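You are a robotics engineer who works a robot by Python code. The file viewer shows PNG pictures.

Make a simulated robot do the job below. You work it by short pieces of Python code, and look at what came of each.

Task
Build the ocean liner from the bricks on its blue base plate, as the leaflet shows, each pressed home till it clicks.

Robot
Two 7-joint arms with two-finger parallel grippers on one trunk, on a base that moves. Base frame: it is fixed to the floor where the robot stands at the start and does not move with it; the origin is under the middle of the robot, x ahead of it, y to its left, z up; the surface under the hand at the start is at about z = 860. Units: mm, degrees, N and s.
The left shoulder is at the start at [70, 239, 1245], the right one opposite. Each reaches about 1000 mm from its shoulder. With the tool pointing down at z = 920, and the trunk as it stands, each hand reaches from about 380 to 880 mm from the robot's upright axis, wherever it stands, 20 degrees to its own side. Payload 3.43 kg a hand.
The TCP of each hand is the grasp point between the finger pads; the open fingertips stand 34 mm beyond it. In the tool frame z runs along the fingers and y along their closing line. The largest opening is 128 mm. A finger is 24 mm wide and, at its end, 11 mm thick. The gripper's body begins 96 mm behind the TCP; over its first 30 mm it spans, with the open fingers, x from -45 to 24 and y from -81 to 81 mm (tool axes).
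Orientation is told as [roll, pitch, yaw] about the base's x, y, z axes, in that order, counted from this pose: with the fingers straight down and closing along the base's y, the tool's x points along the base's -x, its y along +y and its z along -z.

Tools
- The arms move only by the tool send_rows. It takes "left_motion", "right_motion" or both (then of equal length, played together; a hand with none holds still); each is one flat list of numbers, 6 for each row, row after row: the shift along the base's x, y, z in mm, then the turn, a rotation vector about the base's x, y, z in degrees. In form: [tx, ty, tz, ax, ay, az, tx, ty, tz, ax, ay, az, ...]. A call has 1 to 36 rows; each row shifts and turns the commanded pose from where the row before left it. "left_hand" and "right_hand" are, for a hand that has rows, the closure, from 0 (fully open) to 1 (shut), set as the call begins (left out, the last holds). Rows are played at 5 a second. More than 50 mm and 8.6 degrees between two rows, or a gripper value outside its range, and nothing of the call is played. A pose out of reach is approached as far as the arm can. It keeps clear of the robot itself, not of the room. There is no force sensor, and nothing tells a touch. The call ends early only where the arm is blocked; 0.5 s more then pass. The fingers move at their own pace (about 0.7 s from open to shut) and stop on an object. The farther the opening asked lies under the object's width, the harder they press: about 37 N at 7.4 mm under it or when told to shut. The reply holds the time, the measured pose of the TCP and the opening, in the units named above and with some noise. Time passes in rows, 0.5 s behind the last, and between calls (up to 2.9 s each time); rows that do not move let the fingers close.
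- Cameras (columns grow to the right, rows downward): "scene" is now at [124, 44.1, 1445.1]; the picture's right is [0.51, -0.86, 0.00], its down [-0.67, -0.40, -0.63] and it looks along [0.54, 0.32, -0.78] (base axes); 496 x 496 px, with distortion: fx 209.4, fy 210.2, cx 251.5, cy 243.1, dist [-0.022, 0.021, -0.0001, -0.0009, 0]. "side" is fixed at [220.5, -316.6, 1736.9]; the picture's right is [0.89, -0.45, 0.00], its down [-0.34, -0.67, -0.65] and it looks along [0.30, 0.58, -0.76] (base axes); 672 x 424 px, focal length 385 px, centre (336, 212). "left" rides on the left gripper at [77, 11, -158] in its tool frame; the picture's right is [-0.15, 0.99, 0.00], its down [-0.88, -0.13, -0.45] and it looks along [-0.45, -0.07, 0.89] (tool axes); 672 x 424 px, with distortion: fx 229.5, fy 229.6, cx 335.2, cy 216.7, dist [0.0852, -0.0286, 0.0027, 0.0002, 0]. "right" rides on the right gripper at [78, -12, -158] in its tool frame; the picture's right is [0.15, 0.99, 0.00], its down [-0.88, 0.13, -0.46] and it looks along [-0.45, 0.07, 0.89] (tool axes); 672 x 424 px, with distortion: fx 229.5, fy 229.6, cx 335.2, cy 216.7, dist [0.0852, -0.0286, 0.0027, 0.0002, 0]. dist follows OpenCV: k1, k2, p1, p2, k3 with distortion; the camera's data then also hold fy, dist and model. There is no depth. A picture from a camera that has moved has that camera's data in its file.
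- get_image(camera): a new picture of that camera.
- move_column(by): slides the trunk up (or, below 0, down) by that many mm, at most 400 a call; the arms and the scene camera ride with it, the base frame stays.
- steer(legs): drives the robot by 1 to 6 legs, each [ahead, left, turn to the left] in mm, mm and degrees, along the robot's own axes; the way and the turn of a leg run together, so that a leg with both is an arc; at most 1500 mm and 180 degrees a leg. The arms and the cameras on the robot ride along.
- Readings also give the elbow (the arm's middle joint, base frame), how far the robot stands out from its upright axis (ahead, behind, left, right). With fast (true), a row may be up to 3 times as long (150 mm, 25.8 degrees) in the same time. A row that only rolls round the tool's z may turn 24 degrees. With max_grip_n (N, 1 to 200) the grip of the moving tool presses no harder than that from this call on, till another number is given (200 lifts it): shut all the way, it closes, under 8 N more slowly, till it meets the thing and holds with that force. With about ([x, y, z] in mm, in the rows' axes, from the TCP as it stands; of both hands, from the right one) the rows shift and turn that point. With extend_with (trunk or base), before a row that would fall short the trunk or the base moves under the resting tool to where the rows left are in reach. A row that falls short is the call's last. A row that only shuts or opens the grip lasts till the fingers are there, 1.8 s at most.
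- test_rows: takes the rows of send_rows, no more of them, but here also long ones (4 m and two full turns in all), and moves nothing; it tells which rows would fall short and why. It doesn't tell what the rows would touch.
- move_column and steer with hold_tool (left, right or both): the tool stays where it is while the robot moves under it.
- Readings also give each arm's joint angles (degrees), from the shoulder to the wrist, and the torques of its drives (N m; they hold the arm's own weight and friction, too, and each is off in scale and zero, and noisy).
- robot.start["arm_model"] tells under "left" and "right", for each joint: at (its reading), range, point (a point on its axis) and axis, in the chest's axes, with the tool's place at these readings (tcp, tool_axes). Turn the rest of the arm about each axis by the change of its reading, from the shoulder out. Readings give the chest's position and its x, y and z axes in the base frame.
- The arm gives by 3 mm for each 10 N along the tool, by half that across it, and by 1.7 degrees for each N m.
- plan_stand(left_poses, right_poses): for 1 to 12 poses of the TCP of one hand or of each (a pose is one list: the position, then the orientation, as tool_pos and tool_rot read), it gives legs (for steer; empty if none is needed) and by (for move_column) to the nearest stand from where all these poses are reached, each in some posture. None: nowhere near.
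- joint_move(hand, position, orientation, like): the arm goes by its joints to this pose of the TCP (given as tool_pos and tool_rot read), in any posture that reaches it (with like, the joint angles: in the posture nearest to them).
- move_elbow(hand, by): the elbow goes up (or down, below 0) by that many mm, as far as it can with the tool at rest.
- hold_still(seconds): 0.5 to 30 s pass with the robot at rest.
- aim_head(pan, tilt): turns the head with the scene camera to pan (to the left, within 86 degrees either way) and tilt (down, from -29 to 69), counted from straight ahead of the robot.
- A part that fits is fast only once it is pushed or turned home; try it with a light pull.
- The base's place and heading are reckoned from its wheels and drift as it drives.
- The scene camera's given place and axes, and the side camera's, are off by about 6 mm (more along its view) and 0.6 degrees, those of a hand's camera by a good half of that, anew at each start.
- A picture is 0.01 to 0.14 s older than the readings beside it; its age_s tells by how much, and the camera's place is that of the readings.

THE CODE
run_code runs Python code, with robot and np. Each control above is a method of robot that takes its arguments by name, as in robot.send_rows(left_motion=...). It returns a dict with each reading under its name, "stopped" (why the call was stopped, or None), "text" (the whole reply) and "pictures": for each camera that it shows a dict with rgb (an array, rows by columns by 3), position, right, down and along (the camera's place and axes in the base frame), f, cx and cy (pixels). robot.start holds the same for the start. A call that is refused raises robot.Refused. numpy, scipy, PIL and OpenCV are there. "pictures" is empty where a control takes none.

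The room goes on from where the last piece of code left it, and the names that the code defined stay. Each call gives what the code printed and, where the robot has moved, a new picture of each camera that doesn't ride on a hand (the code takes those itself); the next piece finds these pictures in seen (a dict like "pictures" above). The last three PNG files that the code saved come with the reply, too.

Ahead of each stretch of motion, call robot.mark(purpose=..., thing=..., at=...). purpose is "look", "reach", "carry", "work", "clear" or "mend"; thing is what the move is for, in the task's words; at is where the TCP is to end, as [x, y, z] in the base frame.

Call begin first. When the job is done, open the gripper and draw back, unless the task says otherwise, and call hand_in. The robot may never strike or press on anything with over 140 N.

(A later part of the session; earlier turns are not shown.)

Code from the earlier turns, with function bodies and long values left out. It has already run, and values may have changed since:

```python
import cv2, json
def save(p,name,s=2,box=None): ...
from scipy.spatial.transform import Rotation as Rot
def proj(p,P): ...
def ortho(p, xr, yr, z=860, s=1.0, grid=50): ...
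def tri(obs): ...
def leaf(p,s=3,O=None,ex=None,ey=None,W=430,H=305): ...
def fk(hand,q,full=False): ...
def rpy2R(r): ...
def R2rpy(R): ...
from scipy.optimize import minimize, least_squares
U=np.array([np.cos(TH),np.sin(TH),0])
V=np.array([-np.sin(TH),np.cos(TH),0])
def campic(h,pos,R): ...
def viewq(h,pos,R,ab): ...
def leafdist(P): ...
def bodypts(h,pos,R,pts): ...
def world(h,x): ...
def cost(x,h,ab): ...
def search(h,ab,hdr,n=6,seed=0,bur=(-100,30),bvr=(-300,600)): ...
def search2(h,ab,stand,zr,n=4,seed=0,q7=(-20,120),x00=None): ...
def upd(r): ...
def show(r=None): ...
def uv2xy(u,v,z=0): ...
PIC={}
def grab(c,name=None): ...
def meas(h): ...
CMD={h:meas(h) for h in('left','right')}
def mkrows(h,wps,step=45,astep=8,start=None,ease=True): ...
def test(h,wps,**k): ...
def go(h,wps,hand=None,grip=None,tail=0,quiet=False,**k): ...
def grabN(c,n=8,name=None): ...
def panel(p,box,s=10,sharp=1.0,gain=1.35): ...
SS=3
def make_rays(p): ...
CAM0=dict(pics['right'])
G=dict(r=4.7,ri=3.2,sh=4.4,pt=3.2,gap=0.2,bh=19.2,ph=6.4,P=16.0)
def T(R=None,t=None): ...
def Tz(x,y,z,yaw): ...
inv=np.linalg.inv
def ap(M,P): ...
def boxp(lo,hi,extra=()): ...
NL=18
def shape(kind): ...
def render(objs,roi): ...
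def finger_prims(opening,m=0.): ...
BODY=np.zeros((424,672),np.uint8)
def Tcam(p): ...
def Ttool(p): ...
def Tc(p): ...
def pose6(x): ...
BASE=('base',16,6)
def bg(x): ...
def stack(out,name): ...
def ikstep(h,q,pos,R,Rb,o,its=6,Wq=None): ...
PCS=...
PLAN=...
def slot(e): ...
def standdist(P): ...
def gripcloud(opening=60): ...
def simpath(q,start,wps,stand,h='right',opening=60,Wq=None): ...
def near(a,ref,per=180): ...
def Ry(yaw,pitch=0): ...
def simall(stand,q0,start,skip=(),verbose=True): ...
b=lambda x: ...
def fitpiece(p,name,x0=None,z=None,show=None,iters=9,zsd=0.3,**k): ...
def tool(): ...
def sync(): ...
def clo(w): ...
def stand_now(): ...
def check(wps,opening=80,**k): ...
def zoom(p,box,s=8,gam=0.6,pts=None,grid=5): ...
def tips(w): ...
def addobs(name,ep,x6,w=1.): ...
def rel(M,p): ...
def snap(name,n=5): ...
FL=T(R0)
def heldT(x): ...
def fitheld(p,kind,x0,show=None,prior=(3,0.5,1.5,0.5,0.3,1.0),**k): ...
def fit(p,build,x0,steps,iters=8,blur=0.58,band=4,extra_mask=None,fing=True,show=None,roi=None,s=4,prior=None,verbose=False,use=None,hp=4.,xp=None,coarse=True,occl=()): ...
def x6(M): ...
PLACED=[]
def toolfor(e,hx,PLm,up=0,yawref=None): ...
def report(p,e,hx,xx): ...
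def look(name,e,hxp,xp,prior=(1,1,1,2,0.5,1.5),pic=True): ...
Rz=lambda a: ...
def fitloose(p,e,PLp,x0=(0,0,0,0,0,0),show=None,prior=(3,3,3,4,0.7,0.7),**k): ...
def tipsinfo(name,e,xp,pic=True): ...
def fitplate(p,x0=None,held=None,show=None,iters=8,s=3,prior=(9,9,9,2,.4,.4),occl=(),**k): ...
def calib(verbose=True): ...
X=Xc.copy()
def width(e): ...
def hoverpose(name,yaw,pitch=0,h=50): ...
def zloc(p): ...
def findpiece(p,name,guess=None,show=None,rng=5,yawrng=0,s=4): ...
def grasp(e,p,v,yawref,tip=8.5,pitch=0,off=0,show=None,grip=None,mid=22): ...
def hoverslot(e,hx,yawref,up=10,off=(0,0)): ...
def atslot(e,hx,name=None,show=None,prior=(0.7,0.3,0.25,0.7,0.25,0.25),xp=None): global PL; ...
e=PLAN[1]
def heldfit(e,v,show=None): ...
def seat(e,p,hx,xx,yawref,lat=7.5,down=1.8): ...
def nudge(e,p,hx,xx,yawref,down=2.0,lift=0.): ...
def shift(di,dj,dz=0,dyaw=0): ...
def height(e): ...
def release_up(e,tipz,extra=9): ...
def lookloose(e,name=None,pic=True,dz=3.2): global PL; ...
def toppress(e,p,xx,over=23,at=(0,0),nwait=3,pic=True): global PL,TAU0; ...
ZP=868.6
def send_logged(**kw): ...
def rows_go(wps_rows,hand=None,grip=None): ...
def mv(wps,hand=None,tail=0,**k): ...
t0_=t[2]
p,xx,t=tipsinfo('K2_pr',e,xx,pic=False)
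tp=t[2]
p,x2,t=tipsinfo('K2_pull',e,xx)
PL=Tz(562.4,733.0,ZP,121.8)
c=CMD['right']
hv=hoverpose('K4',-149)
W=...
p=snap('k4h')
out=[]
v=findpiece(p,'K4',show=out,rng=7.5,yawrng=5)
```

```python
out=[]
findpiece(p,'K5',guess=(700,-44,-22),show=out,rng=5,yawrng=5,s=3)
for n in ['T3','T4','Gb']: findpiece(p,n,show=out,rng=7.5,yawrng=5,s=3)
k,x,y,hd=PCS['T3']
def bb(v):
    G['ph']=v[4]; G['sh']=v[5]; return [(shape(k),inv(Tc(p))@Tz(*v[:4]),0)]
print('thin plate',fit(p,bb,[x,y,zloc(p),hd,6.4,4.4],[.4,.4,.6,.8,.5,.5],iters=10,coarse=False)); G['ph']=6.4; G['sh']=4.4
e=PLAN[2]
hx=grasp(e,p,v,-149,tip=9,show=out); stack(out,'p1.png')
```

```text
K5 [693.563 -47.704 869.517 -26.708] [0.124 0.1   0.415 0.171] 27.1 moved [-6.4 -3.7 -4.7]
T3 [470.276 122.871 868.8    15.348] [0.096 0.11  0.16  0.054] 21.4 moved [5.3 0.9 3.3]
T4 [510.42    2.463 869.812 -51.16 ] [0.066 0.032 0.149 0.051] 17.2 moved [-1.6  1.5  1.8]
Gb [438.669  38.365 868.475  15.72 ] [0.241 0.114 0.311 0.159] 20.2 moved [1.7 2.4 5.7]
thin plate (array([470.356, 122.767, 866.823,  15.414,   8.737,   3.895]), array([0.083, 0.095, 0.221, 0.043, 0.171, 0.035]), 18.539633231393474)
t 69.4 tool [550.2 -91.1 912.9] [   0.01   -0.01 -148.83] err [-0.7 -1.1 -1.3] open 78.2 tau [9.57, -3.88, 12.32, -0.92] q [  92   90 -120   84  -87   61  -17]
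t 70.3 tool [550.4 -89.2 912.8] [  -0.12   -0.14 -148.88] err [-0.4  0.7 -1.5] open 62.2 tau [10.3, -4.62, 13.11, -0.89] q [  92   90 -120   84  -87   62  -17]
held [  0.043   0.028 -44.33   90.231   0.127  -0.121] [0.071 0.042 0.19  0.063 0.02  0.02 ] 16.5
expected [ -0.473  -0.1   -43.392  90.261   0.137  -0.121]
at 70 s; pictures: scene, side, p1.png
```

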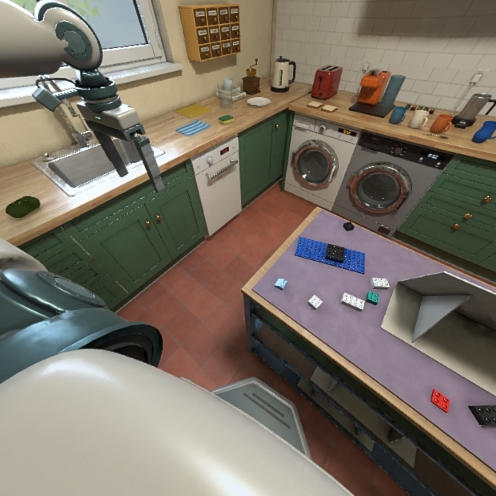

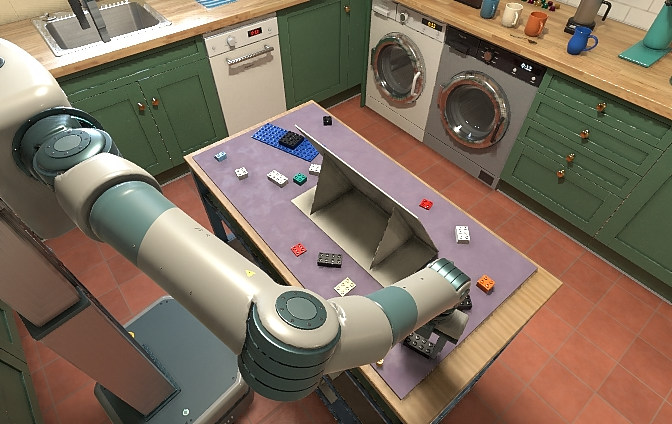

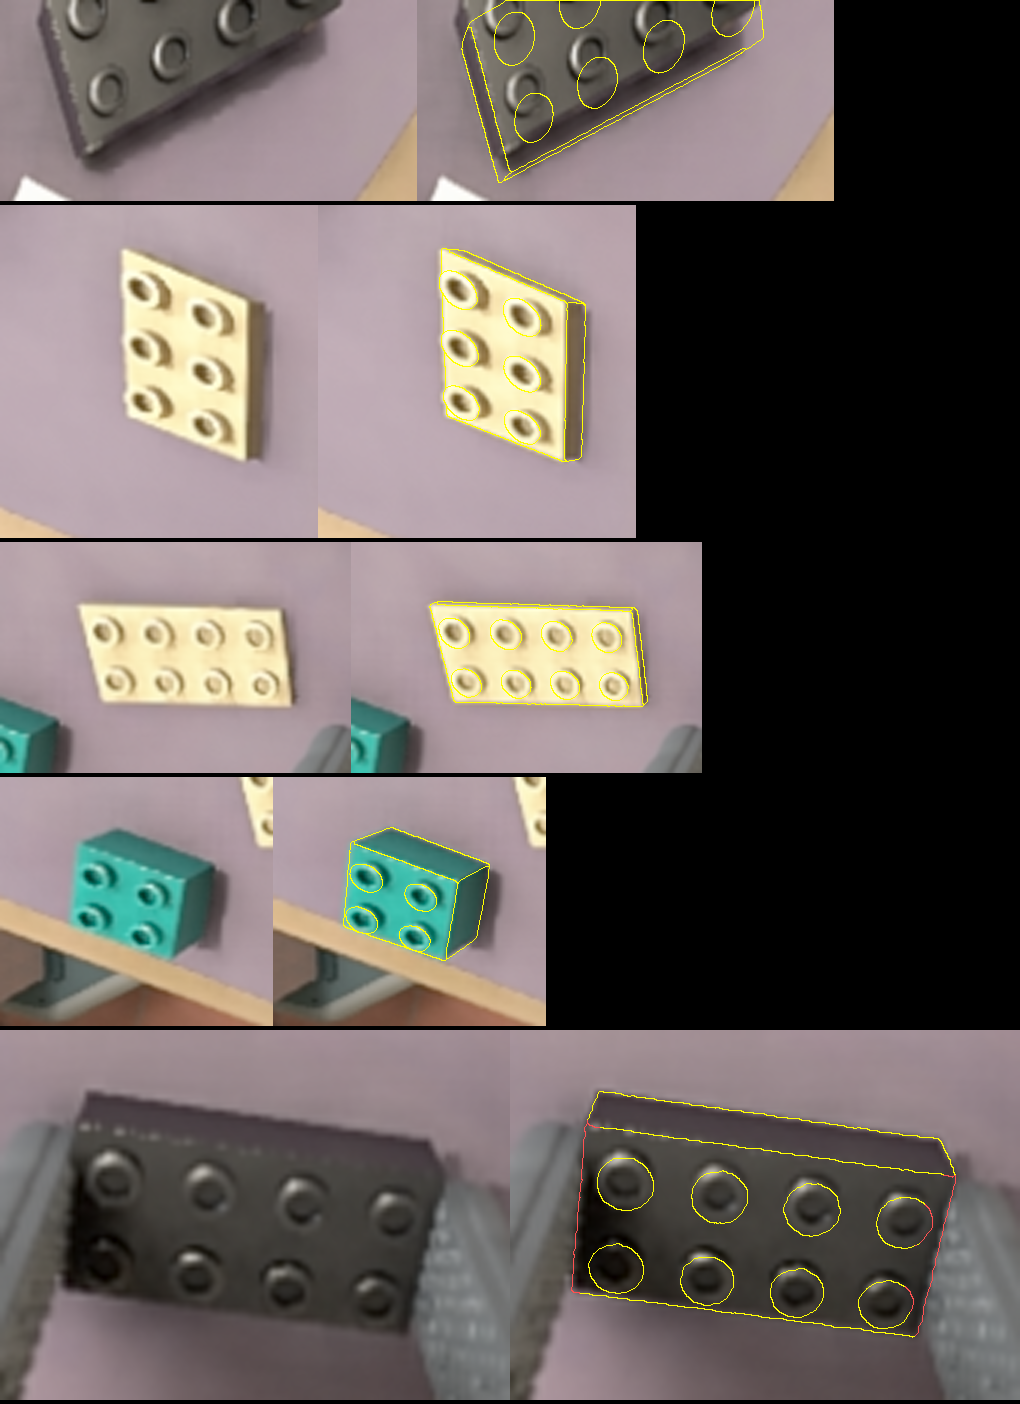

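```python
PLS={}
sv=PLACED[:]
for n,ee,dz,pl,x0 in [('a1h',PLAN[0],3.2,[],[566.1,735.6,869.1,122,0,0]),('a1l',PLAN[0],0,[],[564.7,735.1,869.2,122.1,0,0]),('K2_re',PLAN[1],3.2,[PLAN[0]],[562.3,732.5,868.6,121.75,0,0]),('K2_pull',PLAN[1],0,[PLAN[0]],[562.6,732.85,871.2,121.8,0,0])]:
    pp=PIC[n]; PLACED[:]=pl
    for gap,sh in [(0.2,4.4),(0.5,4.4),(0.5,4.0)]:
        G['gap']=gap; G['sh']=sh
        x_=fitplate(pp,np.array(x0),iters=6,coarse=False,occl=[(PCS['K1'][0],inv(Tc(pp))@pose6(x0)@slot(ee))])
        print(n,gap,sh,'true dz',dz); fitloose(pp,ee,pose6(x_),(0,0,dz,0,0,0),prior=(3,3,3,4,.02,.02),iters=8,fing=0.01)
PLACED[:]=sv; G['gap']=0.2; G['sh']=4.4
```

```text
plate [566.074 735.564 869.11  122.008  -0.11   -0.176] 26.1
a1h 0.2 4.4 true dz 3.2
K1 against its seat [-0.019  0.716  1.819  0.154  0.002  0.001] [0.073 0.137 0.359 0.112 0.02  0.02 ] 12.2
plate [566.099 735.565 869.149 122.008  -0.069  -0.199] 26.1
a1h 0.5 4.4 true dz 3.2
K1 against its seat [0.115 0.29  2.951 0.135 0.002 0.001] [0.071 0.134 0.352 0.108 0.02  0.02 ] 12.2
plate [566.098 735.574 869.362 122.013  -0.061  -0.186] 26.0
a1h 0.5 4.0 true dz 3.2
K1 against its seat [0.099 0.317 2.788 0.116 0.002 0.001] [0.072 0.134 0.351 0.107 0.02  0.02 ] 12.2
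plate [564.691 735.083 869.168 122.085  -0.04   -0.116] 26.0
a1l 0.2 4.4 true dz 0
K1 against its seat [ 0.103  0.361 -0.846  0.108  0.    -0.   ] [0.066 0.049 0.144 0.099 0.02  0.02 ] 10.9
plate [564.718 735.09  869.217 122.092   0.018  -0.127] 26.0
a1l 0.5 4.4 true dz 0
K1 against its seat [ 0.132  0.208 -0.438  0.191  0.001  0.   ] [0.064 0.051 0.157 0.099 0.02  0.02 ] 10.8
plate [564.72  735.101 869.417 122.095  -0.013  -0.133] 25.9
a1l 0.5 4.0 true dz 0
K1 against its seat [ 0.144  0.154 -0.356  0.093  0.     0.   ] [0.064 0.054 0.163 0.1   0.02  0.02 ] 10.8
plate [562.322 732.45  868.569 121.747  -0.024  -0.046] 20.0
K2_re 0.2 4.4 true dz 3.2
K2 against its seat [-0.069  0.091  3.235  0.028  0.002 -0.001] [0.043 0.11  0.253 0.12  0.02  0.02 ] 8.6
plate [562.39  732.483 868.682 121.756   0.067  -0.048] 19.9
K2_re 0.5 4.4 true dz 3.2
K2 against its seat [ 0.027 -0.138  3.769  0.055  0.002 -0.001] [0.044 0.107 0.251 0.121 0.02  0.02 ] 8.5
plate [562.408 732.496 868.855 121.765   0.014  -0.05 ] 19.6
K2_re 0.5 4.0 true dz 3.2
K2 against its seat [ 0.015 -0.203  3.926  0.072  0.002 -0.001] [0.043 0.107 0.251 0.12  0.02  0.02 ] 8.5
plate [562.595 732.85  871.172 121.804   0.178   0.025] 19.9
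K2_pull 0.2 4.4 true dz 0
K2 against its seat [-0.105  0.245 -0.649  0.083  0.001 -0.001] [0.071 0.069 0.226 0.124 0.02  0.02 ] 7.0
plate [562.66  732.874 871.257 121.817   0.235   0.022] 19.9
K2_pull 0.5 4.4 true dz 0
K2 against its seat [-0.067  0.142 -0.328  0.093  0.001 -0.001] [0.071 0.08  0.258 0.124 0.02  0.02 ] 7.0
plate [562.67  732.896 871.467 121.822   0.236   0.017] 19.6
K2_pull 0.5 4.0 true dz 0
K2 against its seat [-0.092  0.084 -0.069  0.102  0.001 -0.001] [0.068 0.093 0.284 0.123 0.02  0.02 ] 6.9
at 70 s; pictures: none, as the robot has not moved
```

```python
G['gap']=0.5
PRI=(0.7,0.3,0.15,0.7,0.02,0.02)
def atslot(e,hx,name=None,show=None,prior=PRI,first=False):
    global PL
    p=snap(name or e[0]+'_hover'); kind=PCS[e[0]][0]; out=[] if show is None else show
    if kind[0]=='round': prior=prior[:3]+(1e-3,)+prior[4:]
    h2=fitheld(p,kind,hx,prior=prior,show=out,s=4,iters=7,coarse=False)
    xx=fitplate(p,None,held=(kind,h2),show=out,iters=11 if first else 8,s=2)
    hm=(np.array(hx)+h2)/2
    r=report(p,e,hm,xx); PL=Tz(xx[0],xx[1],ZP,xx[3])
    t=x6(inv(pose6(xx)@slot(e))@Ttool(p)@FL)
    if show is None: stack(out,'p1.png')
    D=inv(pose6(xx))@Ttool(p)@heldT(hm); d=D[:3,3]-slot(e)[:3,3]
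    print('   along i, j, up:',np.round(d,2),'yaw',round(r[3],2),'tool height',round(t[2],2))
    return dict(p=p,hx=hm,h2=h2,xx=xx,d=d,yaw=r[3],tz=t[2])
def stepto(S,z,bias=(0,0),yaw=True):
    """straight on down to z above the seat, with the sideways error taken out early"""
    d=S['d']; di,dj,dz=bias[0]-d[0],bias[1]-d[1],z-d[2]; dy=-S['yaw'] if yaw and abs(S['yaw'])>0.3 else 0
    rows_go([shift(di*0.8,dj*0.8,dz*0.3,dy),shift(di,dj,dz*0.75,dy),shift(di,dj,dz,dy)] if abs(dz)>5.5 else [shift(di,dj,dz*0.35,dy),shift(di,dj,dz,dy)])
def backpath(yaw0,v0):
    W=[]
    if v0<-150: W.append((uv2xy(490,-175,960),Ry(-132 if yaw0<-132 else yaw0)))
    if v0<-60: W.append((uv2xy(470,-70,962),Ry(max(-108,min(yaw0,-60)))))
    if v0<60: W.append((uv2xy(468,110,962),Ry(max(-92,min(yaw0,-60)))))
    W+=[(uv2xy(472,350,964),Ry(-80 if yaw0<-80 else -62)),(uv2xy(525,470,970),Ry(-68 if yaw0<-68 else -60))]
    return W
hx=heldfit(e,v)
hv=hoverslot(e,hx,-58,up=13,off=(-3.5,0))
robot.mark(purpose='carry',thing='black 2x4 brick (step 3, stern side)',at=list(np.round(hv[0]-[0,0,10])))
c=CMD['right']
W=[(c[0]+[0,0,38],c[1])]+backpath(-149,-225)+[(hv[0]+uv2xy(-50,-15,42),hv[1]),(hv[0]+[0,0,30],hv[1]),hv]
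check(W,opening=64)
```

```text
held [ -0.36   -0.048 -43.504  90.233   0.127  -0.121] [0.069 0.041 0.181 0.059 0.02  0.02 ] 16.5
expected [ -0.473  -0.1   -43.392  90.261   0.137  -0.121]
sim [  84.   10. -105.   63.  -88.   73.  -46.] {'err': np.float64(0.0), 'grip': 25, 'arm': 53, 'jm': (8, 4), 'n': 25, 'elb': array([ 561.,  248., 1267.])}
25 rows: every row is in reach
at 70 s; pictures: scene, side
```

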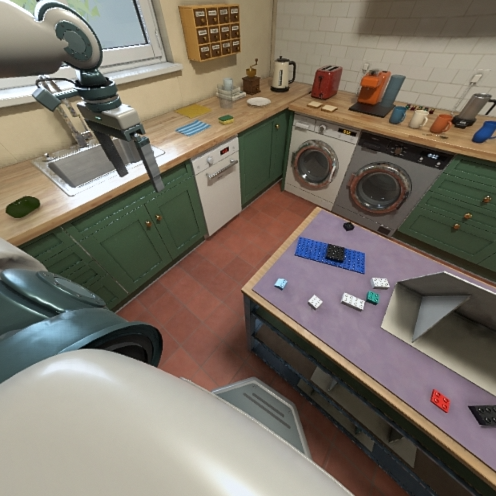

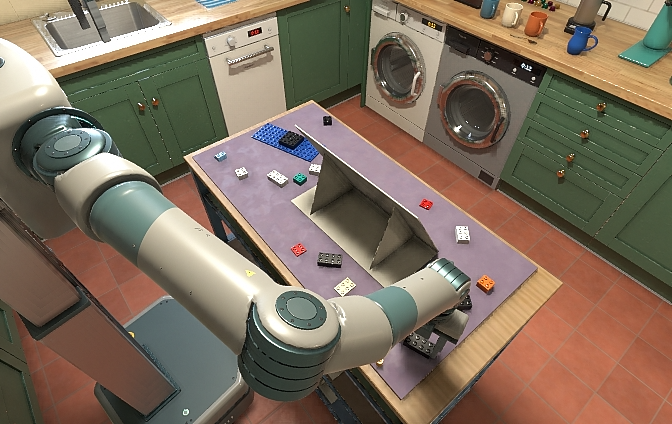

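```python
def clear(wps,opening=64,thr=36):
    rows,end,Q,sl=mkrows('right',wps); gc=gripcloud(opening); out=[]
    for P_,R_ in zip(Q,sl.as_matrix()):
        d=standdist(gc@R_.T+P_)
        if d.min()<thr: out.append((round(P_@U),round(P_@V),round(P_[2]),round(R2rpy(R_)[2]),round(d.min()),gc[d.argmin()].round().tolist()))
    print('tight:',out)
clear(W)
def backpath(yaw0,v0):
    W=[]
    if v0<-150: W.append((uv2xy(480,-175,960),Ry(max(-122,min(yaw0,-60)))))
    if v0<-60: W.append((uv2xy(465,-70,962),Ry(max(-98,min(yaw0,-60)))))
    if v0<60: W.append((uv2xy(466,110,962),Ry(max(-88,min(yaw0,-60)))))
    W+=[(uv2xy(470,360,964),Ry(-78 if yaw0<-78 else -62)),(uv2xy(520,480,970),Ry(-68 if yaw0<-68 else -60))]
    return W
W=[(c[0]+[0,0,38],c[1])]+backpath(-149,-225)+[(hv[0]+uv2xy(-50,-5,42),hv[1]),(hv[0]+[0,0,30],hv[1]),hv]
clear(W); check(W,opening=64)
mv(W,tail=1)
S=atslot(e,hx,first=True); save(S['p'],'right.png',1.5)
```

```text
tight: [(495, -183, 958, -135, 32, [115.0, -35.0, -172.0]), (486, -155, 960, -127, 25, [115.0, 12.0, -172.0])]
tight: []
sim [  83.   10. -105.   63.  -89.   73.  -46.] {'err': np.float64(0.0), 'grip': 38, 'arm': 52, 'jm': (8, 4), 'n': 27, 'elb': array([ 561.,  248., 1266.])}
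27 rows: every row is in reach
t 76.7 tool [596.6 676.8 930.6] [ -0.33  -0.11 -58.67] err [-2.1  0.8 -1.6] open 62.2 tau [30.7, -1.2, 11.46, -0.14] q [  83   10 -105   64  -89   72  -46]
   elbow [ 555.  249. 1268.]
held [ -0.624   0.07  -43.506  90.335   0.128  -0.121] [0.08  0.079 0.142 0.121 0.02  0.02 ] 15.2
plate [560.398 734.299 869.489 121.829  -0.06   -0.299] 29.0
piece against its seat: dx,dy,dz,yaw,roll,pitch [-0.22  3.45 11.54 -0.21 -0.28  0.26]
   along i, j, up: [-3.45 -0.22 11.54] yaw -0.21 tool height 55.05
at 77 s; pictures: scene, side, p1.png, right.png
```

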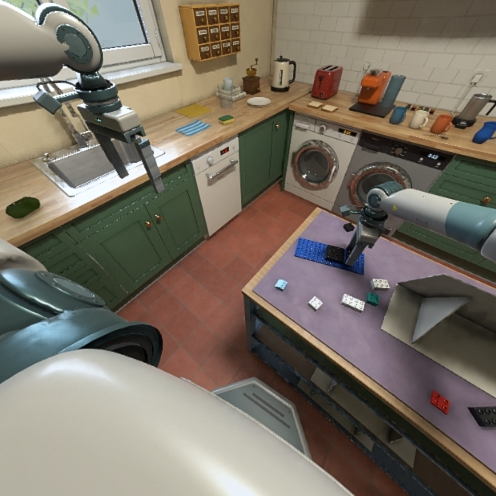

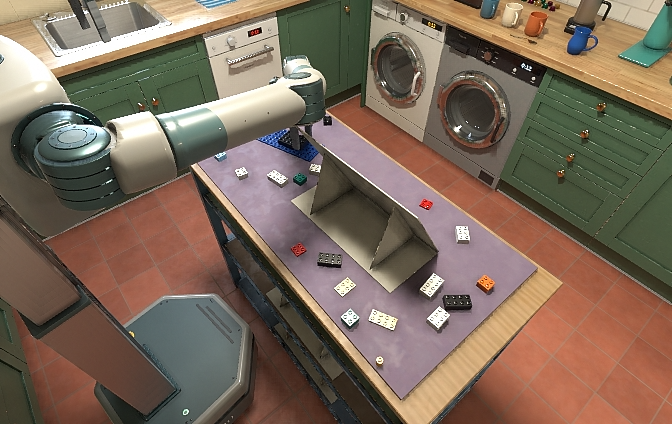

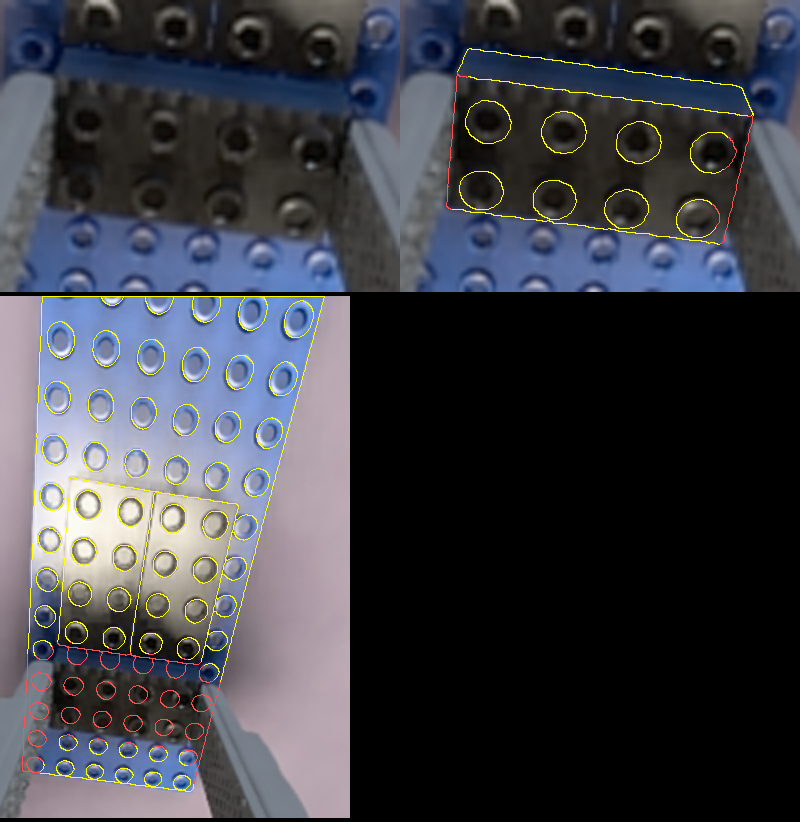

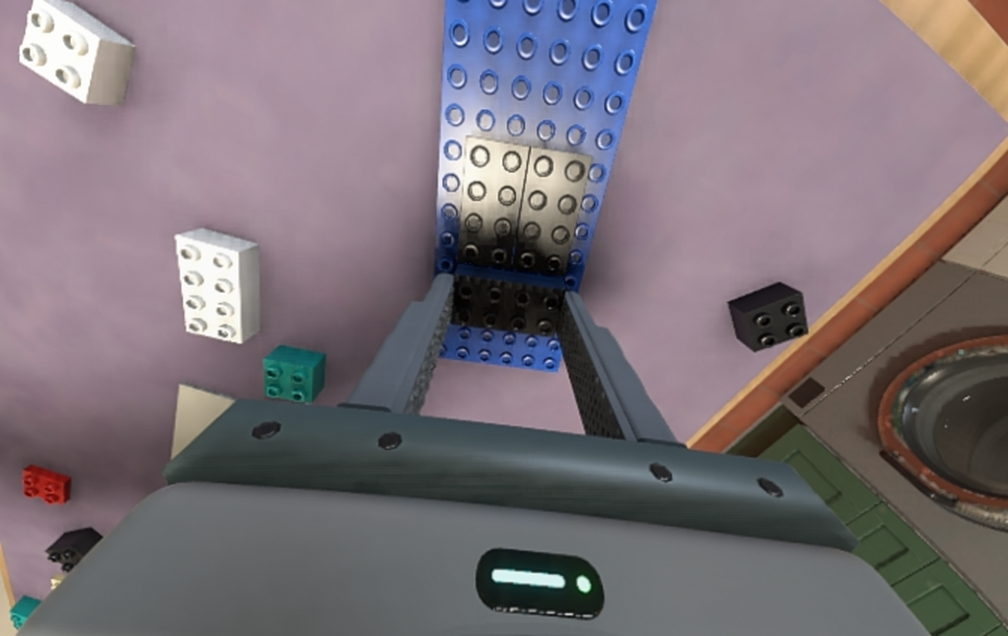

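```python
stepto(S,6.3,bias=(-0.5,0))
S=atslot(e,S['hx'])
stepto(S,2.0)
S=atslot(e,S['hx'])
```

```text
t 77.6 tool [597.9 678.5 925.4] [ -0.26  -0.16 -58.68] err [ 0.9  0.2 -1.6] open 62.2 tau [32.05, -2.83, 12.38, -1.16] q [  83   10 -106   63  -89   72  -46]
held [ -0.582   0.086 -43.531  90.213   0.126  -0.121] [0.081 0.084 0.143 0.128 0.02  0.02 ] 13.1
plate [561.74  735.325 868.088 121.833  -0.132  -0.46 ] 28.6
piece against its seat: dx,dy,dz,yaw,roll,pitch [-0.67  2.78  7.89 -0.26 -0.49  0.27]
   along i, j, up: [-2.78 -0.67  7.89] yaw -0.26 tool height 51.42
t 78.3 tool [595.3 681.7 921.6] [ -0.28  -0.1  -58.59] err [0.3 1.3 0.5] open 62.2 tau [29.45, -1.99, 9.56, 1.05] q [  82    9 -106   63  -89   72  -46]
held [ -0.634   0.074 -43.472  90.177   0.125  -0.121] [0.085 0.088 0.144 0.138 0.02  0.02 ] 13.8
plate [561.223 736.924 868.323 121.533  -0.144  -0.317] 29.4
piece against its seat: dx,dy,dz,yaw,roll,pitch [-0.    0.35  3.71  0.09 -0.29  0.3 ]
   along i, j, up: [-0.35 -0.    3.71] yaw 0.09 tool height 47.21
at 78 s; pictures: scene, side, p1.png
```

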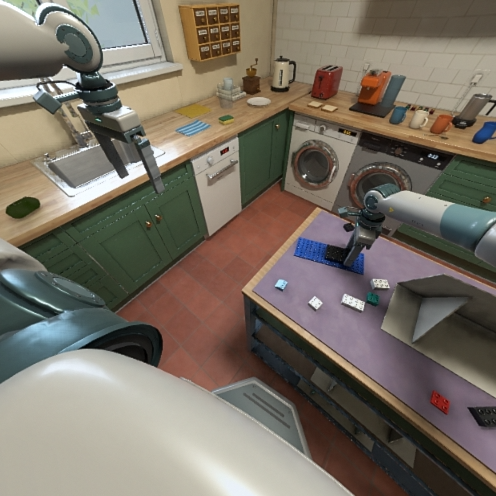

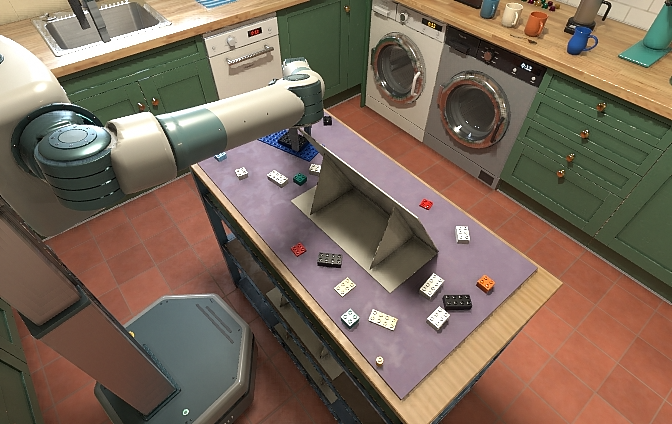

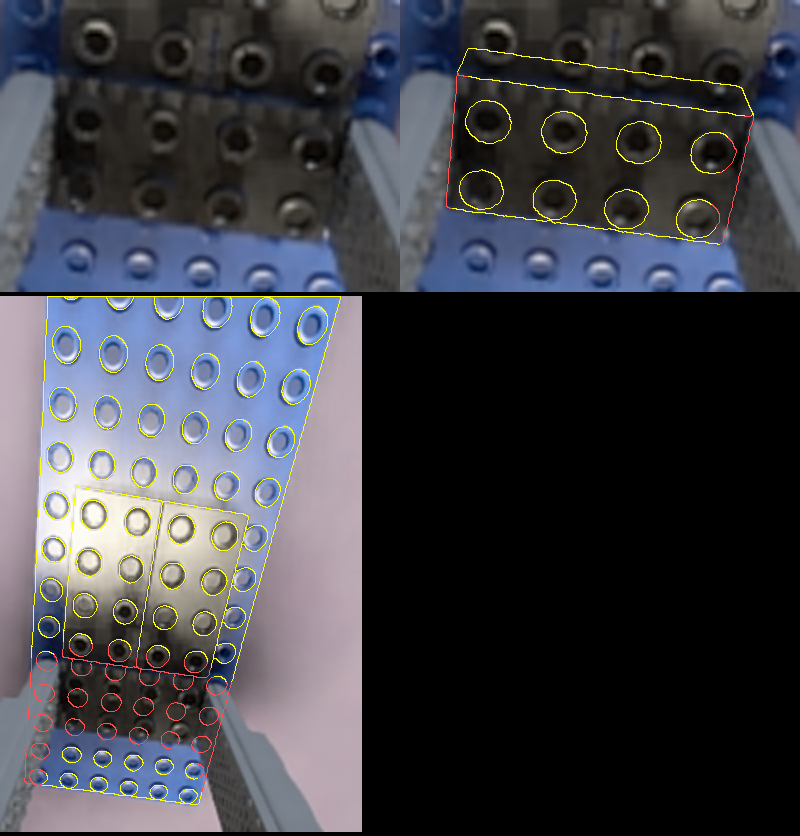

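```python
def platepose(e,hx,name,pic=False):
    p=snap(name); out=[] if pic else None
    xx=fitplate(p,None,held=(PCS[e[0]][0],hx),show=out,iters=8,s=2,prior=(9,9,9,2,.8,.8))
    d=(inv(pose6(xx))@Ttool(p)@heldT(hx))[:3,3]-slot(e)[:3,3]; tz=(inv(pose6(xx)@slot(e))@Ttool(p))[2,3]
    if pic: stack(out,'p1.png')
    return p,xx,d,tz
def press(e,S,depth=16.5,what=''):
    global PL
    P_=CMD['right'][0]; robot.mark(purpose='work',thing='press the '+what+' home',at=list(np.round(P_-[0,0,2])))
    n=int(np.ceil(depth/6)); S['rest']=CMD['right']; S['depth']=depth
    rows_go([shift(0,0,-depth*(k+1)/n) for k in range(n)])
    p,xx,d,tz=platepose(e,S['hx'],e[0]+'_press'); PL=Tz(xx[0],xx[1],ZP,xx[3]); S['tp']=tz; S['zp']=xx[2]
    out=[]; h3=fitheld(p,PCS[e[0]][0],S['hx'],prior=(1.5,0.3,1.5,0.7 if PCS[e[0]][0][0]!='round' else 1e-3,0.02,0.02),show=out,s=4,iters=7,coarse=False)
    l=fitloose(p,e,pose6(xx),(0,0,1,0,0,0),prior=(1,1,3,2 if PCS[e[0]][0][0]!='round' else 1e-3,.02,.02),show=out,s=4,fing=0.01); stack(out,'p1.png')
    print('>>> dropped',round(S['tz']-tz,2),'now',np.round(d,2),'slip',np.round(h3-S['h2'],2)[:4],'force about',round((S['p']['tau'][0]-p['tau'][0])/0.62+3))
    return S['tz']-tz
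def pull(e,S,by=1.5):
    """ease off and go on up a little; the plate should come along"""
    c=CMD['right']; top=S['rest'][0][2]-2.0+by+1.2-c[0][2]
    rows_go([shift(0,0,top*0.5),shift(0,0,top-1.5),shift(0,0,top)])
    p,xx,d,tz=platepose(e,S['hx'],e[0]+'_pull')
    print('>>> pull: hand rose against the plate by',round(tz-S['tp'],2),'; plate is at',round(xx[2]-ZP,2),'tilt',np.round(xx[4:],2)); return tz-S['tp'],xx
dr=press(e,S,what='black 2x4 brick (step 3, stern side)')
```

```text
t 79.3 tool [596.1 680.5 918.3] [ -0.32  -0.23 -58.61] err [ 1.2  0.1 13.8] open 62.2 tau [13.52, -4.33, 1.24, -0.54] q [  82    8 -105   61  -89   72  -47]
plate [562.093 735.678 868.509 121.521   0.059  -0.374] 27.8
held [ -1.125   0.047 -42.364  90.308   0.125  -0.121] [0.276 0.095 0.557 0.163 0.02  0.02 ] 16.0
K4 against its seat [-0.025 -0.299  1.421  0.021  0.001  0.   ] [0.087 0.265 0.527 0.149 0.02  0.02 ] 13.2
>>> dropped 3.35 now [-0.4   0.03  0.36] slip [-0.49 -0.03  1.11  0.13] force about 29
at 79 s; pictures: scene, side, p1.png
```

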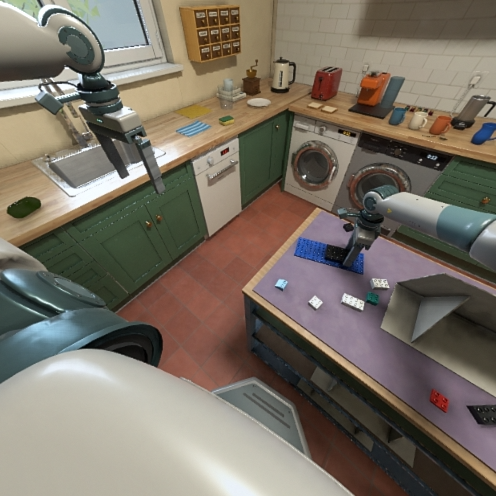

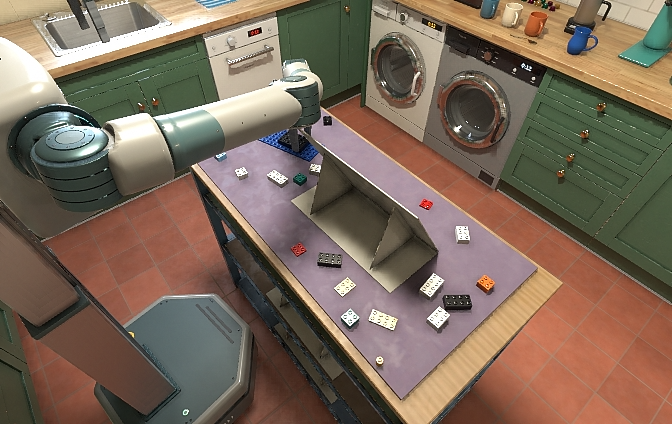

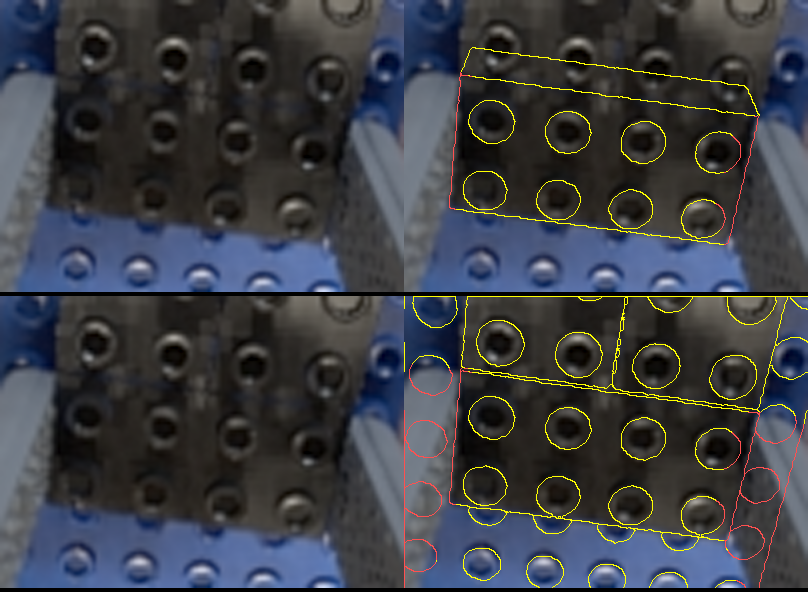

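```python
rows_go([shift(0,0,-4)])
p,xx,d,tz=platepose(e,S['hx'],'K4_press2'); print('further',S['tp']-tz,d); S['tp']=tz
h3=fitheld(p,PCS[e[0]][0],S['h2'],prior=(0.02,0.3,2,0.7,0.02,0.02),iters=7,coarse=False); print('slip',h3-S['h2'])
pull(e,S)
```

```text
t 79.8 tool [596.1 680.5 918.4] [ -0.33  -0.24 -58.61] err [ 1.2  0.1 17.8] open 62.2 tau [10.9, -3.28, -0.14, -1.88] q [  82    8 -105   60  -89   72  -47]
plate [562.093 735.679 868.818 121.523   0.053  -0.192] 28.4
further 0.5010371215133773 [-0.376  0.015 -0.143]
held [ -0.634   0.086 -43.245  90.335   0.124  -0.121] [0.02  0.089 0.124 0.17  0.02  0.02 ] 16.3
slip [-0.001  0.012  0.227  0.158 -0.001 -0.   ]
t 81.6 tool [596.6 680.4 920.2] [ -0.29  -0.25 -58.63] err [ 1.7  0.1 -1.6] open 62.2 tau [33.2, -1.98, 12.32, 0.24] q [  82    9 -106   63  -89   72  -46]
plate [562.663 735.683 870.42  121.496  -0.005  -0.305] 29.3
>>> pull: hand rose against the plate by 0.35 ; plate is at 1.82 tilt [-0.  -0.3]
at 82 s; pictures: scene, side
```

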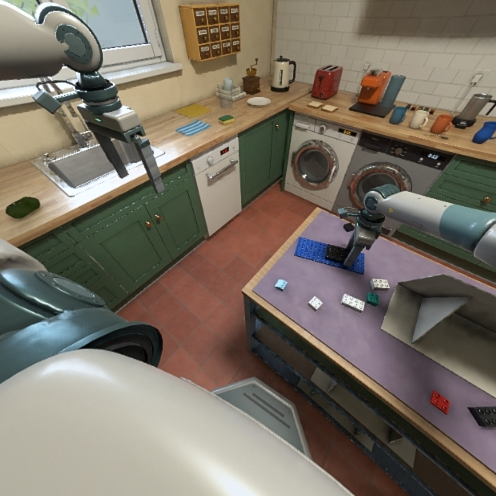

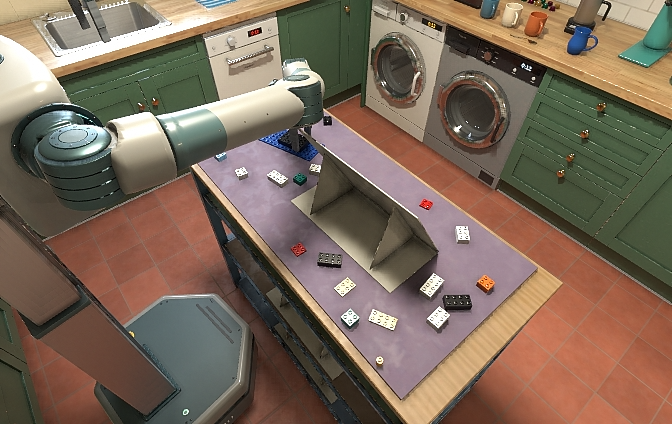

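```python
def studpts():
    pts=[((i+.5-8)*16,(j+.5-3)*16,G['pt']+2.5) for i in range(16) for j in range(6)]
    top={}
    for f in PLACED:
        k=PCS[f[0]][0]
        for a in range(k[1]):
            for b in range(k[2]):
                if k[0]=='slope' and a>0: continue
                pts.append(tuple(ap(slot(f),[(a+.5-k[1]/2)*16,(b+.5-k[2]/2)*16,height(f)+2.5])))
    return np.array(pts)
def track(pa,pb,xa,e,hx):
    """how the tool moved against the plate from picture pa to pb (plate axes), by following the studs"""
    Ma=inv(Tc(pa))@pose6(xa); P_=studpts(); uv=proj(CAM0,ap(Ma,P_))
    ok=np.isfinite(uv).all(1)&(uv>[8,8]).all(1)&(uv<[663,415]).all(1); P_=P_[ok];uv=uv[ok]
    occ=render([(finger_prims(pa['opening'],1),inv(X),1),(shape(PCS[e[0]][0]),inv(X)@heldT(hx),1)],(0,0,672,424))[1::SS,1::SS]>0
    occ=cv2.dilate((occ|(BODY>0)).astype(np.uint8),np.ones((13,13)))>0
    lab=render([(shape(BASE),Ma,1)]+[(shape(PCS[f[0]][0]),Ma@slot(f),1+NL*(1+i)) for i,f in enumerate(PLACED)],(0,0,672,424))[1::SS,1::SS]
    iu=np.round(uv).astype(int); l=lab[iu[:,1],iu[:,0]]
    own=np.r_[np.zeros(96,int),np.concatenate([[1+i]*(PCS[f[0]][0][1]*PCS[f[0]][0][2]//(2 if PCS[f[0]][0][0]=='slope' else 1)) for i,f in enumerate(PLACED)]) if PLACED else []][ok]
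    ok=~occ[iu[:,1],iu[:,0]]&((l-1)//NL==own)&((l-1)%NL>=6); P_=P_[ok];uv=uv[ok]
    def g(p):
        a=p['f32'].mean(2); a=a-cv2.GaussianBlur(a,(0,0),4); return np.clip(a*2+128,0,255).astype(np.uint8)
    u0=uv.astype(np.float32).reshape(-1,1,2)
    u1,st,_=cv2.calcOpticalFlowPyrLK(g(pa),g(pb),u0,None,winSize=(15,15),maxLevel=0 if np.linalg.norm(pa['position']-pb['position'])<7 else 1,criteria=(3,50,0.001))
    ok=st.ravel()>0; P_=P_[ok]; u1=u1.reshape(-1,2)[ok]
    Ta=inv(pose6(xa))@Ttool(pa); c=(Ta@heldT(hx))[:3,3]
    def mk(v): return T(None,c+v[:3])@T(Rot.from_rotvec(np.radians(v[3:])).as_matrix())@T(None,-c)@Ta
    s=least_squares(lambda v:np.r_[((proj(CAM0,ap(inv(mk(v)@X),P_))-u1)/0.1).ravel(),v[3:]/0.5],np.zeros(6),loss='soft_l1')
    print('   track n',len(P_),'move',np.round(s.x,2),'rms px',round(0.1*np.sqrt(np.mean(s.fun[:-3]**2)),2)); return s.x
xa=fitplate(PIC['K4_press'],None,held=(PCS['K4'][0],S['hx']),iters=14,prior=(9,9,9,2,.8,.8),verbose=False)
for n in ['K4_hover','K4_press2','K4_pull']: track(PIC['K4_press'],PIC[n],xa,e,S['hx'])
```

```text
plate [562.111 735.612 868.873 121.52    0.089  -0.147] 27.8
   track n 49 move [ 0.01 -0.01  3.67  0.12  0.04  0.01] rms px 0.09
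   track n 49 move [-0.   -0.01 -0.01 -0.    0.02 -0.  ] rms px 0.02
   track n 49 move [-0.01  0.03 -0.01 -0.01  0.01  0.  ] rms px 0.03
at 82 s; pictures: none, as the robot has not moved
```

```python
def letgo(e,what,extra=11,by=1.5,lift=30):
    if by: rows_go([shift(0,0,-by-0.9)])
    PLACED.append(e); c=CMD['right']
    robot.mark(purpose='clear',thing=what,at=list(np.round(c[0]+[0,0,lift])))
    rows_go([c,(c[0]+[0,0,6],c[1]),(c[0]+[0,0,lift],c[1])],hand=clo(width(e)+extra))
def outpath(yaw1,v1):
    W=[(uv2xy(520,480,972),Ry(-68 if yaw1<-68 else -60)),(uv2xy(470,360,964),Ry(-78 if yaw1<-78 else -62))]
    if v1<60: W.append((uv2xy(466,110,962),Ry(max(-88,min(yaw1,-60)))))
    if v1<-60: W.append((uv2xy(465,-70,962),Ry(max(-98,min(yaw1,-60)))))
    return W
letgo(e,'black 2x4 brick (step 3, stern side)',lift=36)
PCS['K5']=(PCS['K5'][0],700,-43,-24)
hv=hoverpose('K5',-114)
W=[(CMD['right'][0]+uv2xy(-50,-5,12),Ry(-60))]+outpath(-114,-213)+[(uv2xy(490,-180,960),Ry(-100)),(uv2xy(570,-235,958),Ry(-105)),hv]
clear(W,75); check(W,75)
```

```text
t 82.0 tool [595.9 681.7 918.6] [ -0.26  -0.16 -58.65] err [ 1.   1.3 -0.8] open 62.2 tau [32.63, -2.29, 12.16, -0.93] q [  82    9 -106   62  -89   72  -46]
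t 84.2 tool [596.2 680.  952. ] [ -0.28  -0.38 -58.59] err [ 1.2 -0.4 -3.4] open 74.2 tau [32.62, -1.26, 11.88, -0.28] q [  85   10 -104   65  -88   74  -45]
tight: [(531, -208, 959, -103, 34, [115.0, 12.0, -172.0]), (609, -224, 956, -109, 35, [115.0, -35.0, -145.0])]
sim [  92.   69. -122.   56.  -72.   66.  -61.] {'err': np.float64(0.0), 'grip': 34, 'arm': 69, 'jm': (8, 4), 'n': 26, 'elb': array([ 367., -126., 1315.])}
26 rows: every row is in reach
at 84 s; pictures: scene, side
```

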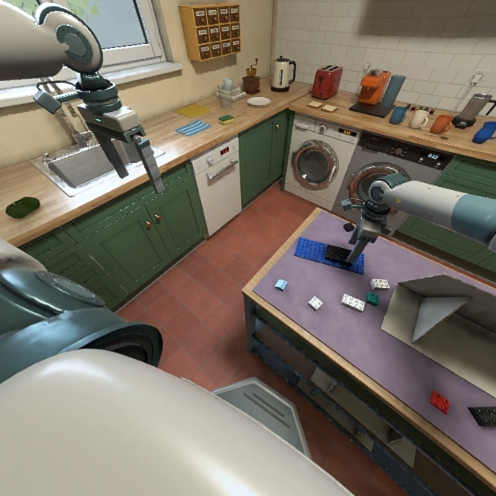

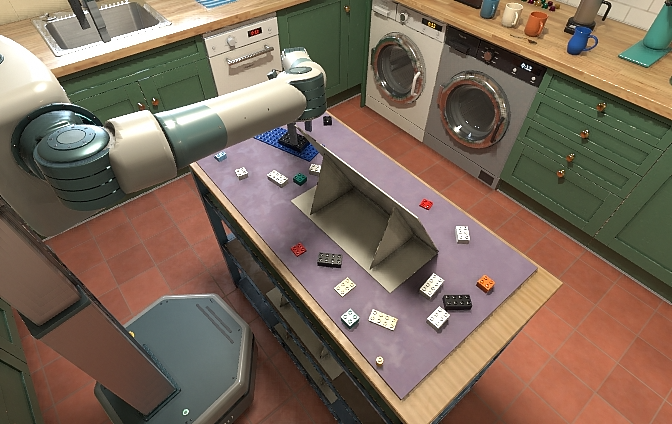

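```python
robot.mark(purpose='reach',thing='black 2x4 brick (step 3, bow side)',at=[700,-43,912])
W=[(CMD['right'][0]+uv2xy(-50,-5,12),Ry(-60))]+outpath(-114,-213)+[(uv2xy(490,-190,960),Ry(-100)),(uv2xy(570,-245,958),Ry(-105)),hv]
mv(W,tail=1)
p=snap('k5h'); save(p,'right.png',2); out=[]
v=findpiece(p,'K5',show=out,rng=7.5,yawrng=5)
findpiece(p,'Lb',show=out,rng=2.5); stack(out,'p1.png')
def footgap(name,yaw,opening,off=0,others=None):
    """least gap in plan between the fingers and the other loose pieces"""
    k,x,y,hd=PCS[name]; Rw=Rz(yaw)[:2,:2]
    f=np.array([[a+off,s*(opening/2+b)] for s in(1,-1) for a in np.linspace(-12,12,7) for b in np.linspace(0,12,4)])@Rw.T+[x,y]
    res={}
    for n,(k2,x2,y2,h2) in PCS.items():
        if n==name or n in [q[0] for q in PLACED]: continue
        l=(f-[x2,y2])@Rz(h2)[:2,:2]; d=np.linalg.norm(np.maximum(np.abs(l)-[k2[1]*8,k2[2]*8],0),axis=1).min()
        if d<25: res[n]=round(d,1)
    print('finger gaps',res)
footgap('K5',v[3]-90,74)
```

```text
t 90.8 tool [698.2 -41.9 952.5] [  -0.06    0.17 -113.98] err [-1.8  1.1 -1.2] open 74.2 tau [19.7, -1.31, 10.44, -0.92] q [  90   69 -118   56  -74   67  -61]
   elbow [ 360. -128. 1312.]
K5 [707.037 -48.628 869.654 -26.423] [0.117 0.171 0.416 0.239] 21.6 moved [ 7.  -5.6 -2.4]
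Lb [665.296  21.648 871.063  21.01 ] [0.037 0.018 0.128 0.042] 18.8 moved [-0.5 -0.3 -0. ]
finger gaps {'Wb': np.float64(10.3), 'Lb': np.float64(20.4)}
at 91 s; pictures: scene, side, right.png, p1.png
```

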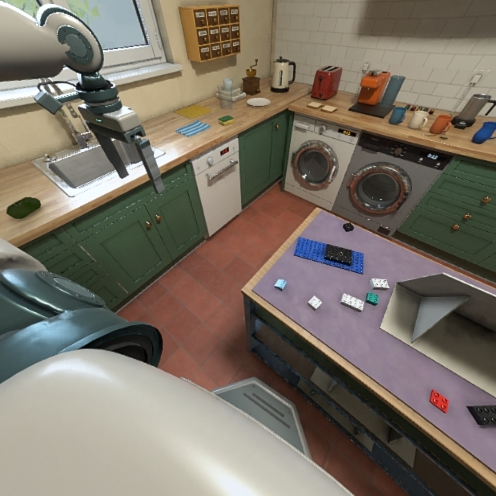

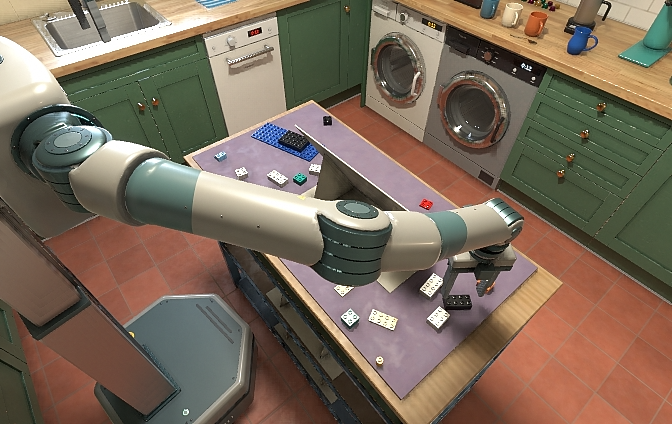

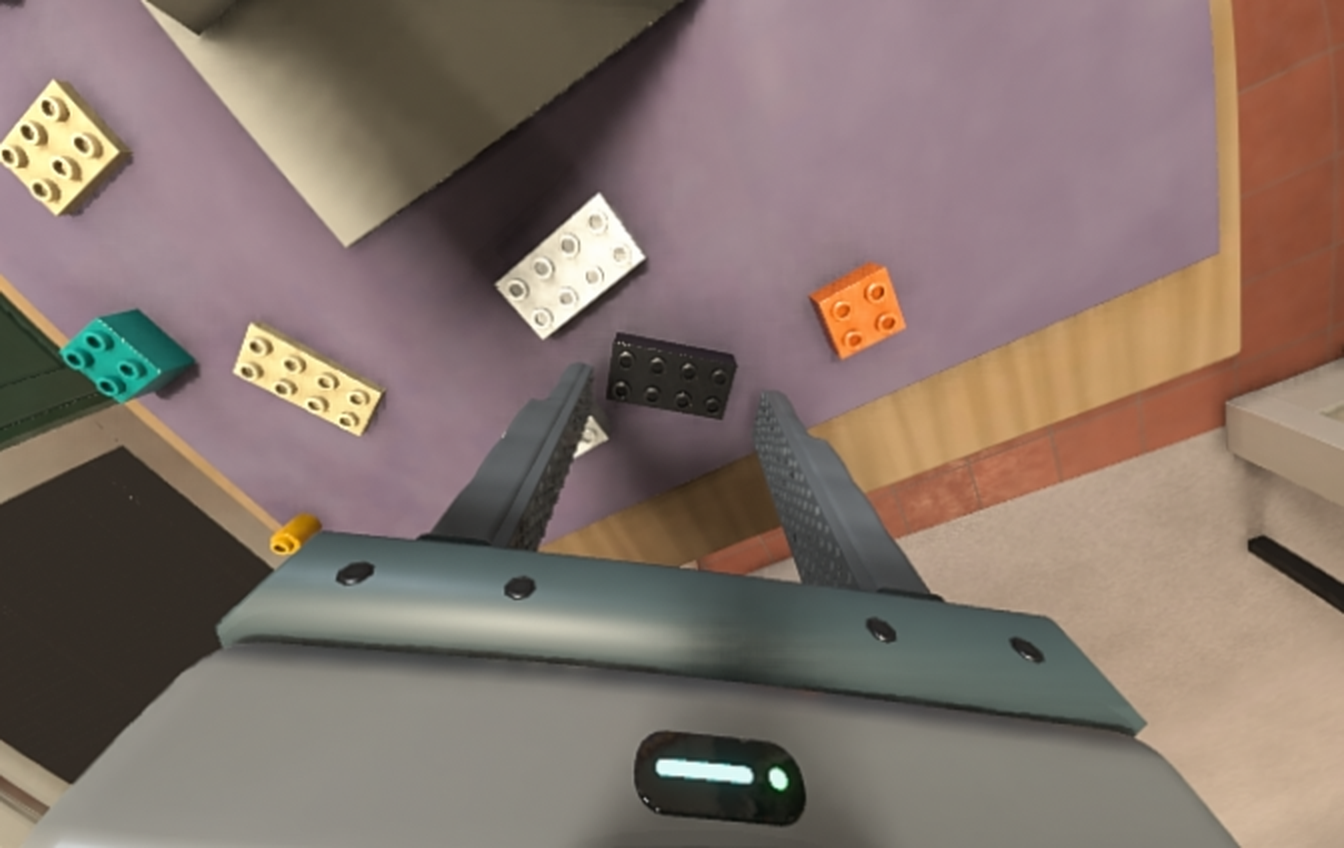

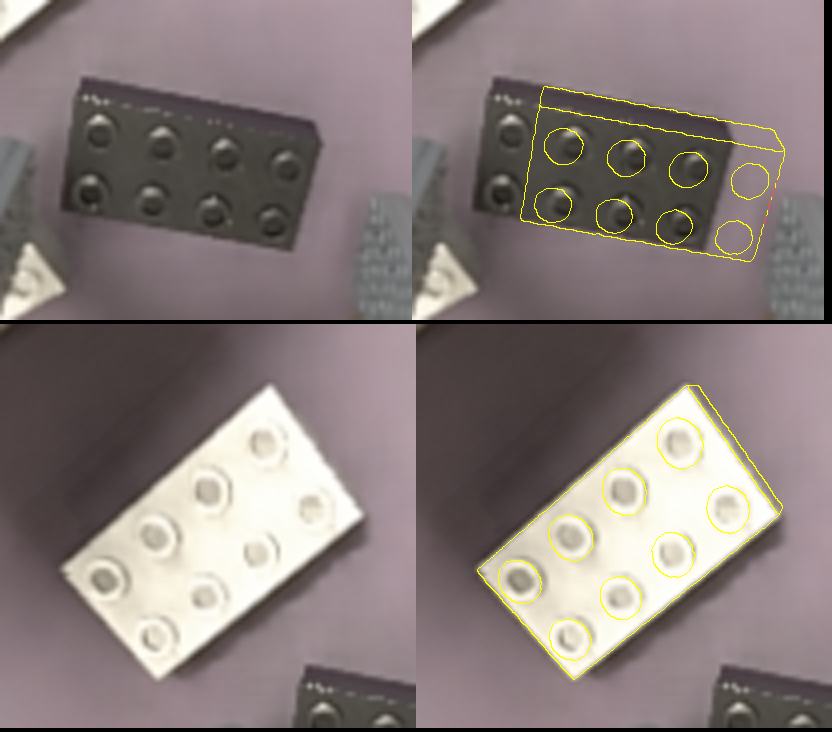

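```python
def findpiece(p,name,guess=None,show=None,rng=5,yawrng=0,s=4):
    kind,x,y,hd=PCS[name]
    if guess is not None: x,y,hd=guess
    z=zloc(p); Ci=inv(Tc(p)); bld=lambda v:[(kind,Ci@Tz(*v),0)]
    uv=proj(CAM0,ap(Ci@Tz(x,y,z,hd),[[a*kind[1]*8,b*kind[2]*8,c] for a in(-1,1) for b in(-1,1) for c in(0,24)]))
    roi=tuple(int(v) for v in np.r_[np.maximum(uv.min(0)-rng-10,0),np.minimum(uv.max(0)+rng+10,[672,424])])
    I=p['f32'][roi[1]:roi[3],roi[0]:roi[2]]
    f=render([(finger_prims(p['opening'],0.5),inv(X),1)],roi)[1::SS,1::SS]>0; free=~f&(BODY[roi[1]:roi[3],roi[0]:roi[2]]==0)
    sil=lambda v:render([(shape(kind),Ci@Tz(*v),1)],roi)[1::SS,1::SS]>0
    k5=np.ones((3,3),np.uint8); cand=[]
    for dx in np.arange(-rng,rng+.1,2.5):
        for dy in np.arange(-rng,rng+.1,2.5):
            for da in np.arange(-yawrng,yawrng+.1,5):
                v=[x+dx,y+dy,z,hd+da]; m=sil(v).astype(np.uint8)
                a=(m>0)&(cv2.erode(m,k5,iterations=3)==0)&free; b=(m==0)&(cv2.dilate(m,k5,iterations=3)>0)&free
                cand.append((-np.linalg.norm(I[a].mean(0)-I[b].mean(0)),v))
    cand.sort(key=lambda t:t[0])
    st=[.4,.4,.6,.8 if kind[0]!='round' else 1e-3]; pr=[20,20,0.5,30 if kind[0]!='round' else 1e-3]
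    v,sd,er=fit(p,bld,cand[0][1],st,iters=10,prior=pr,roi=roi,show=show,s=s)
    print(name,v,sd,round(er,1),'moved',np.round([v[0]-x,v[1]-y,v[3]-hd],1)); PCS[name]=(kind,v[0],v[1],v[3]); return v
out=[]; v=findpiece(p,'K5',guess=(698,-44,-25),show=out,rng=7.5,yawrng=5); stack(out,'p1.png')
footgap('K5',v[3]-90,74); footgap('K5',v[3]-90,74,off=-3); footgap('K5',v[3]-90,71,off=-3)
```

```text
K5 [695.395 -43.03  868.929 -26.387] [0.033 0.065 0.178 0.068] 16.3 moved [-2.6  1.  -1.4]
finger gaps {'Wb': np.float64(2.2), 'Lb': np.float64(11.0)}
finger gaps {'Wb': np.float64(5.1), 'Lb': np.float64(8.9)}
finger gaps {'Wb': np.float64(5.0), 'Lb': np.float64(10.1)}
at 91 s; pictures: p1.png
```

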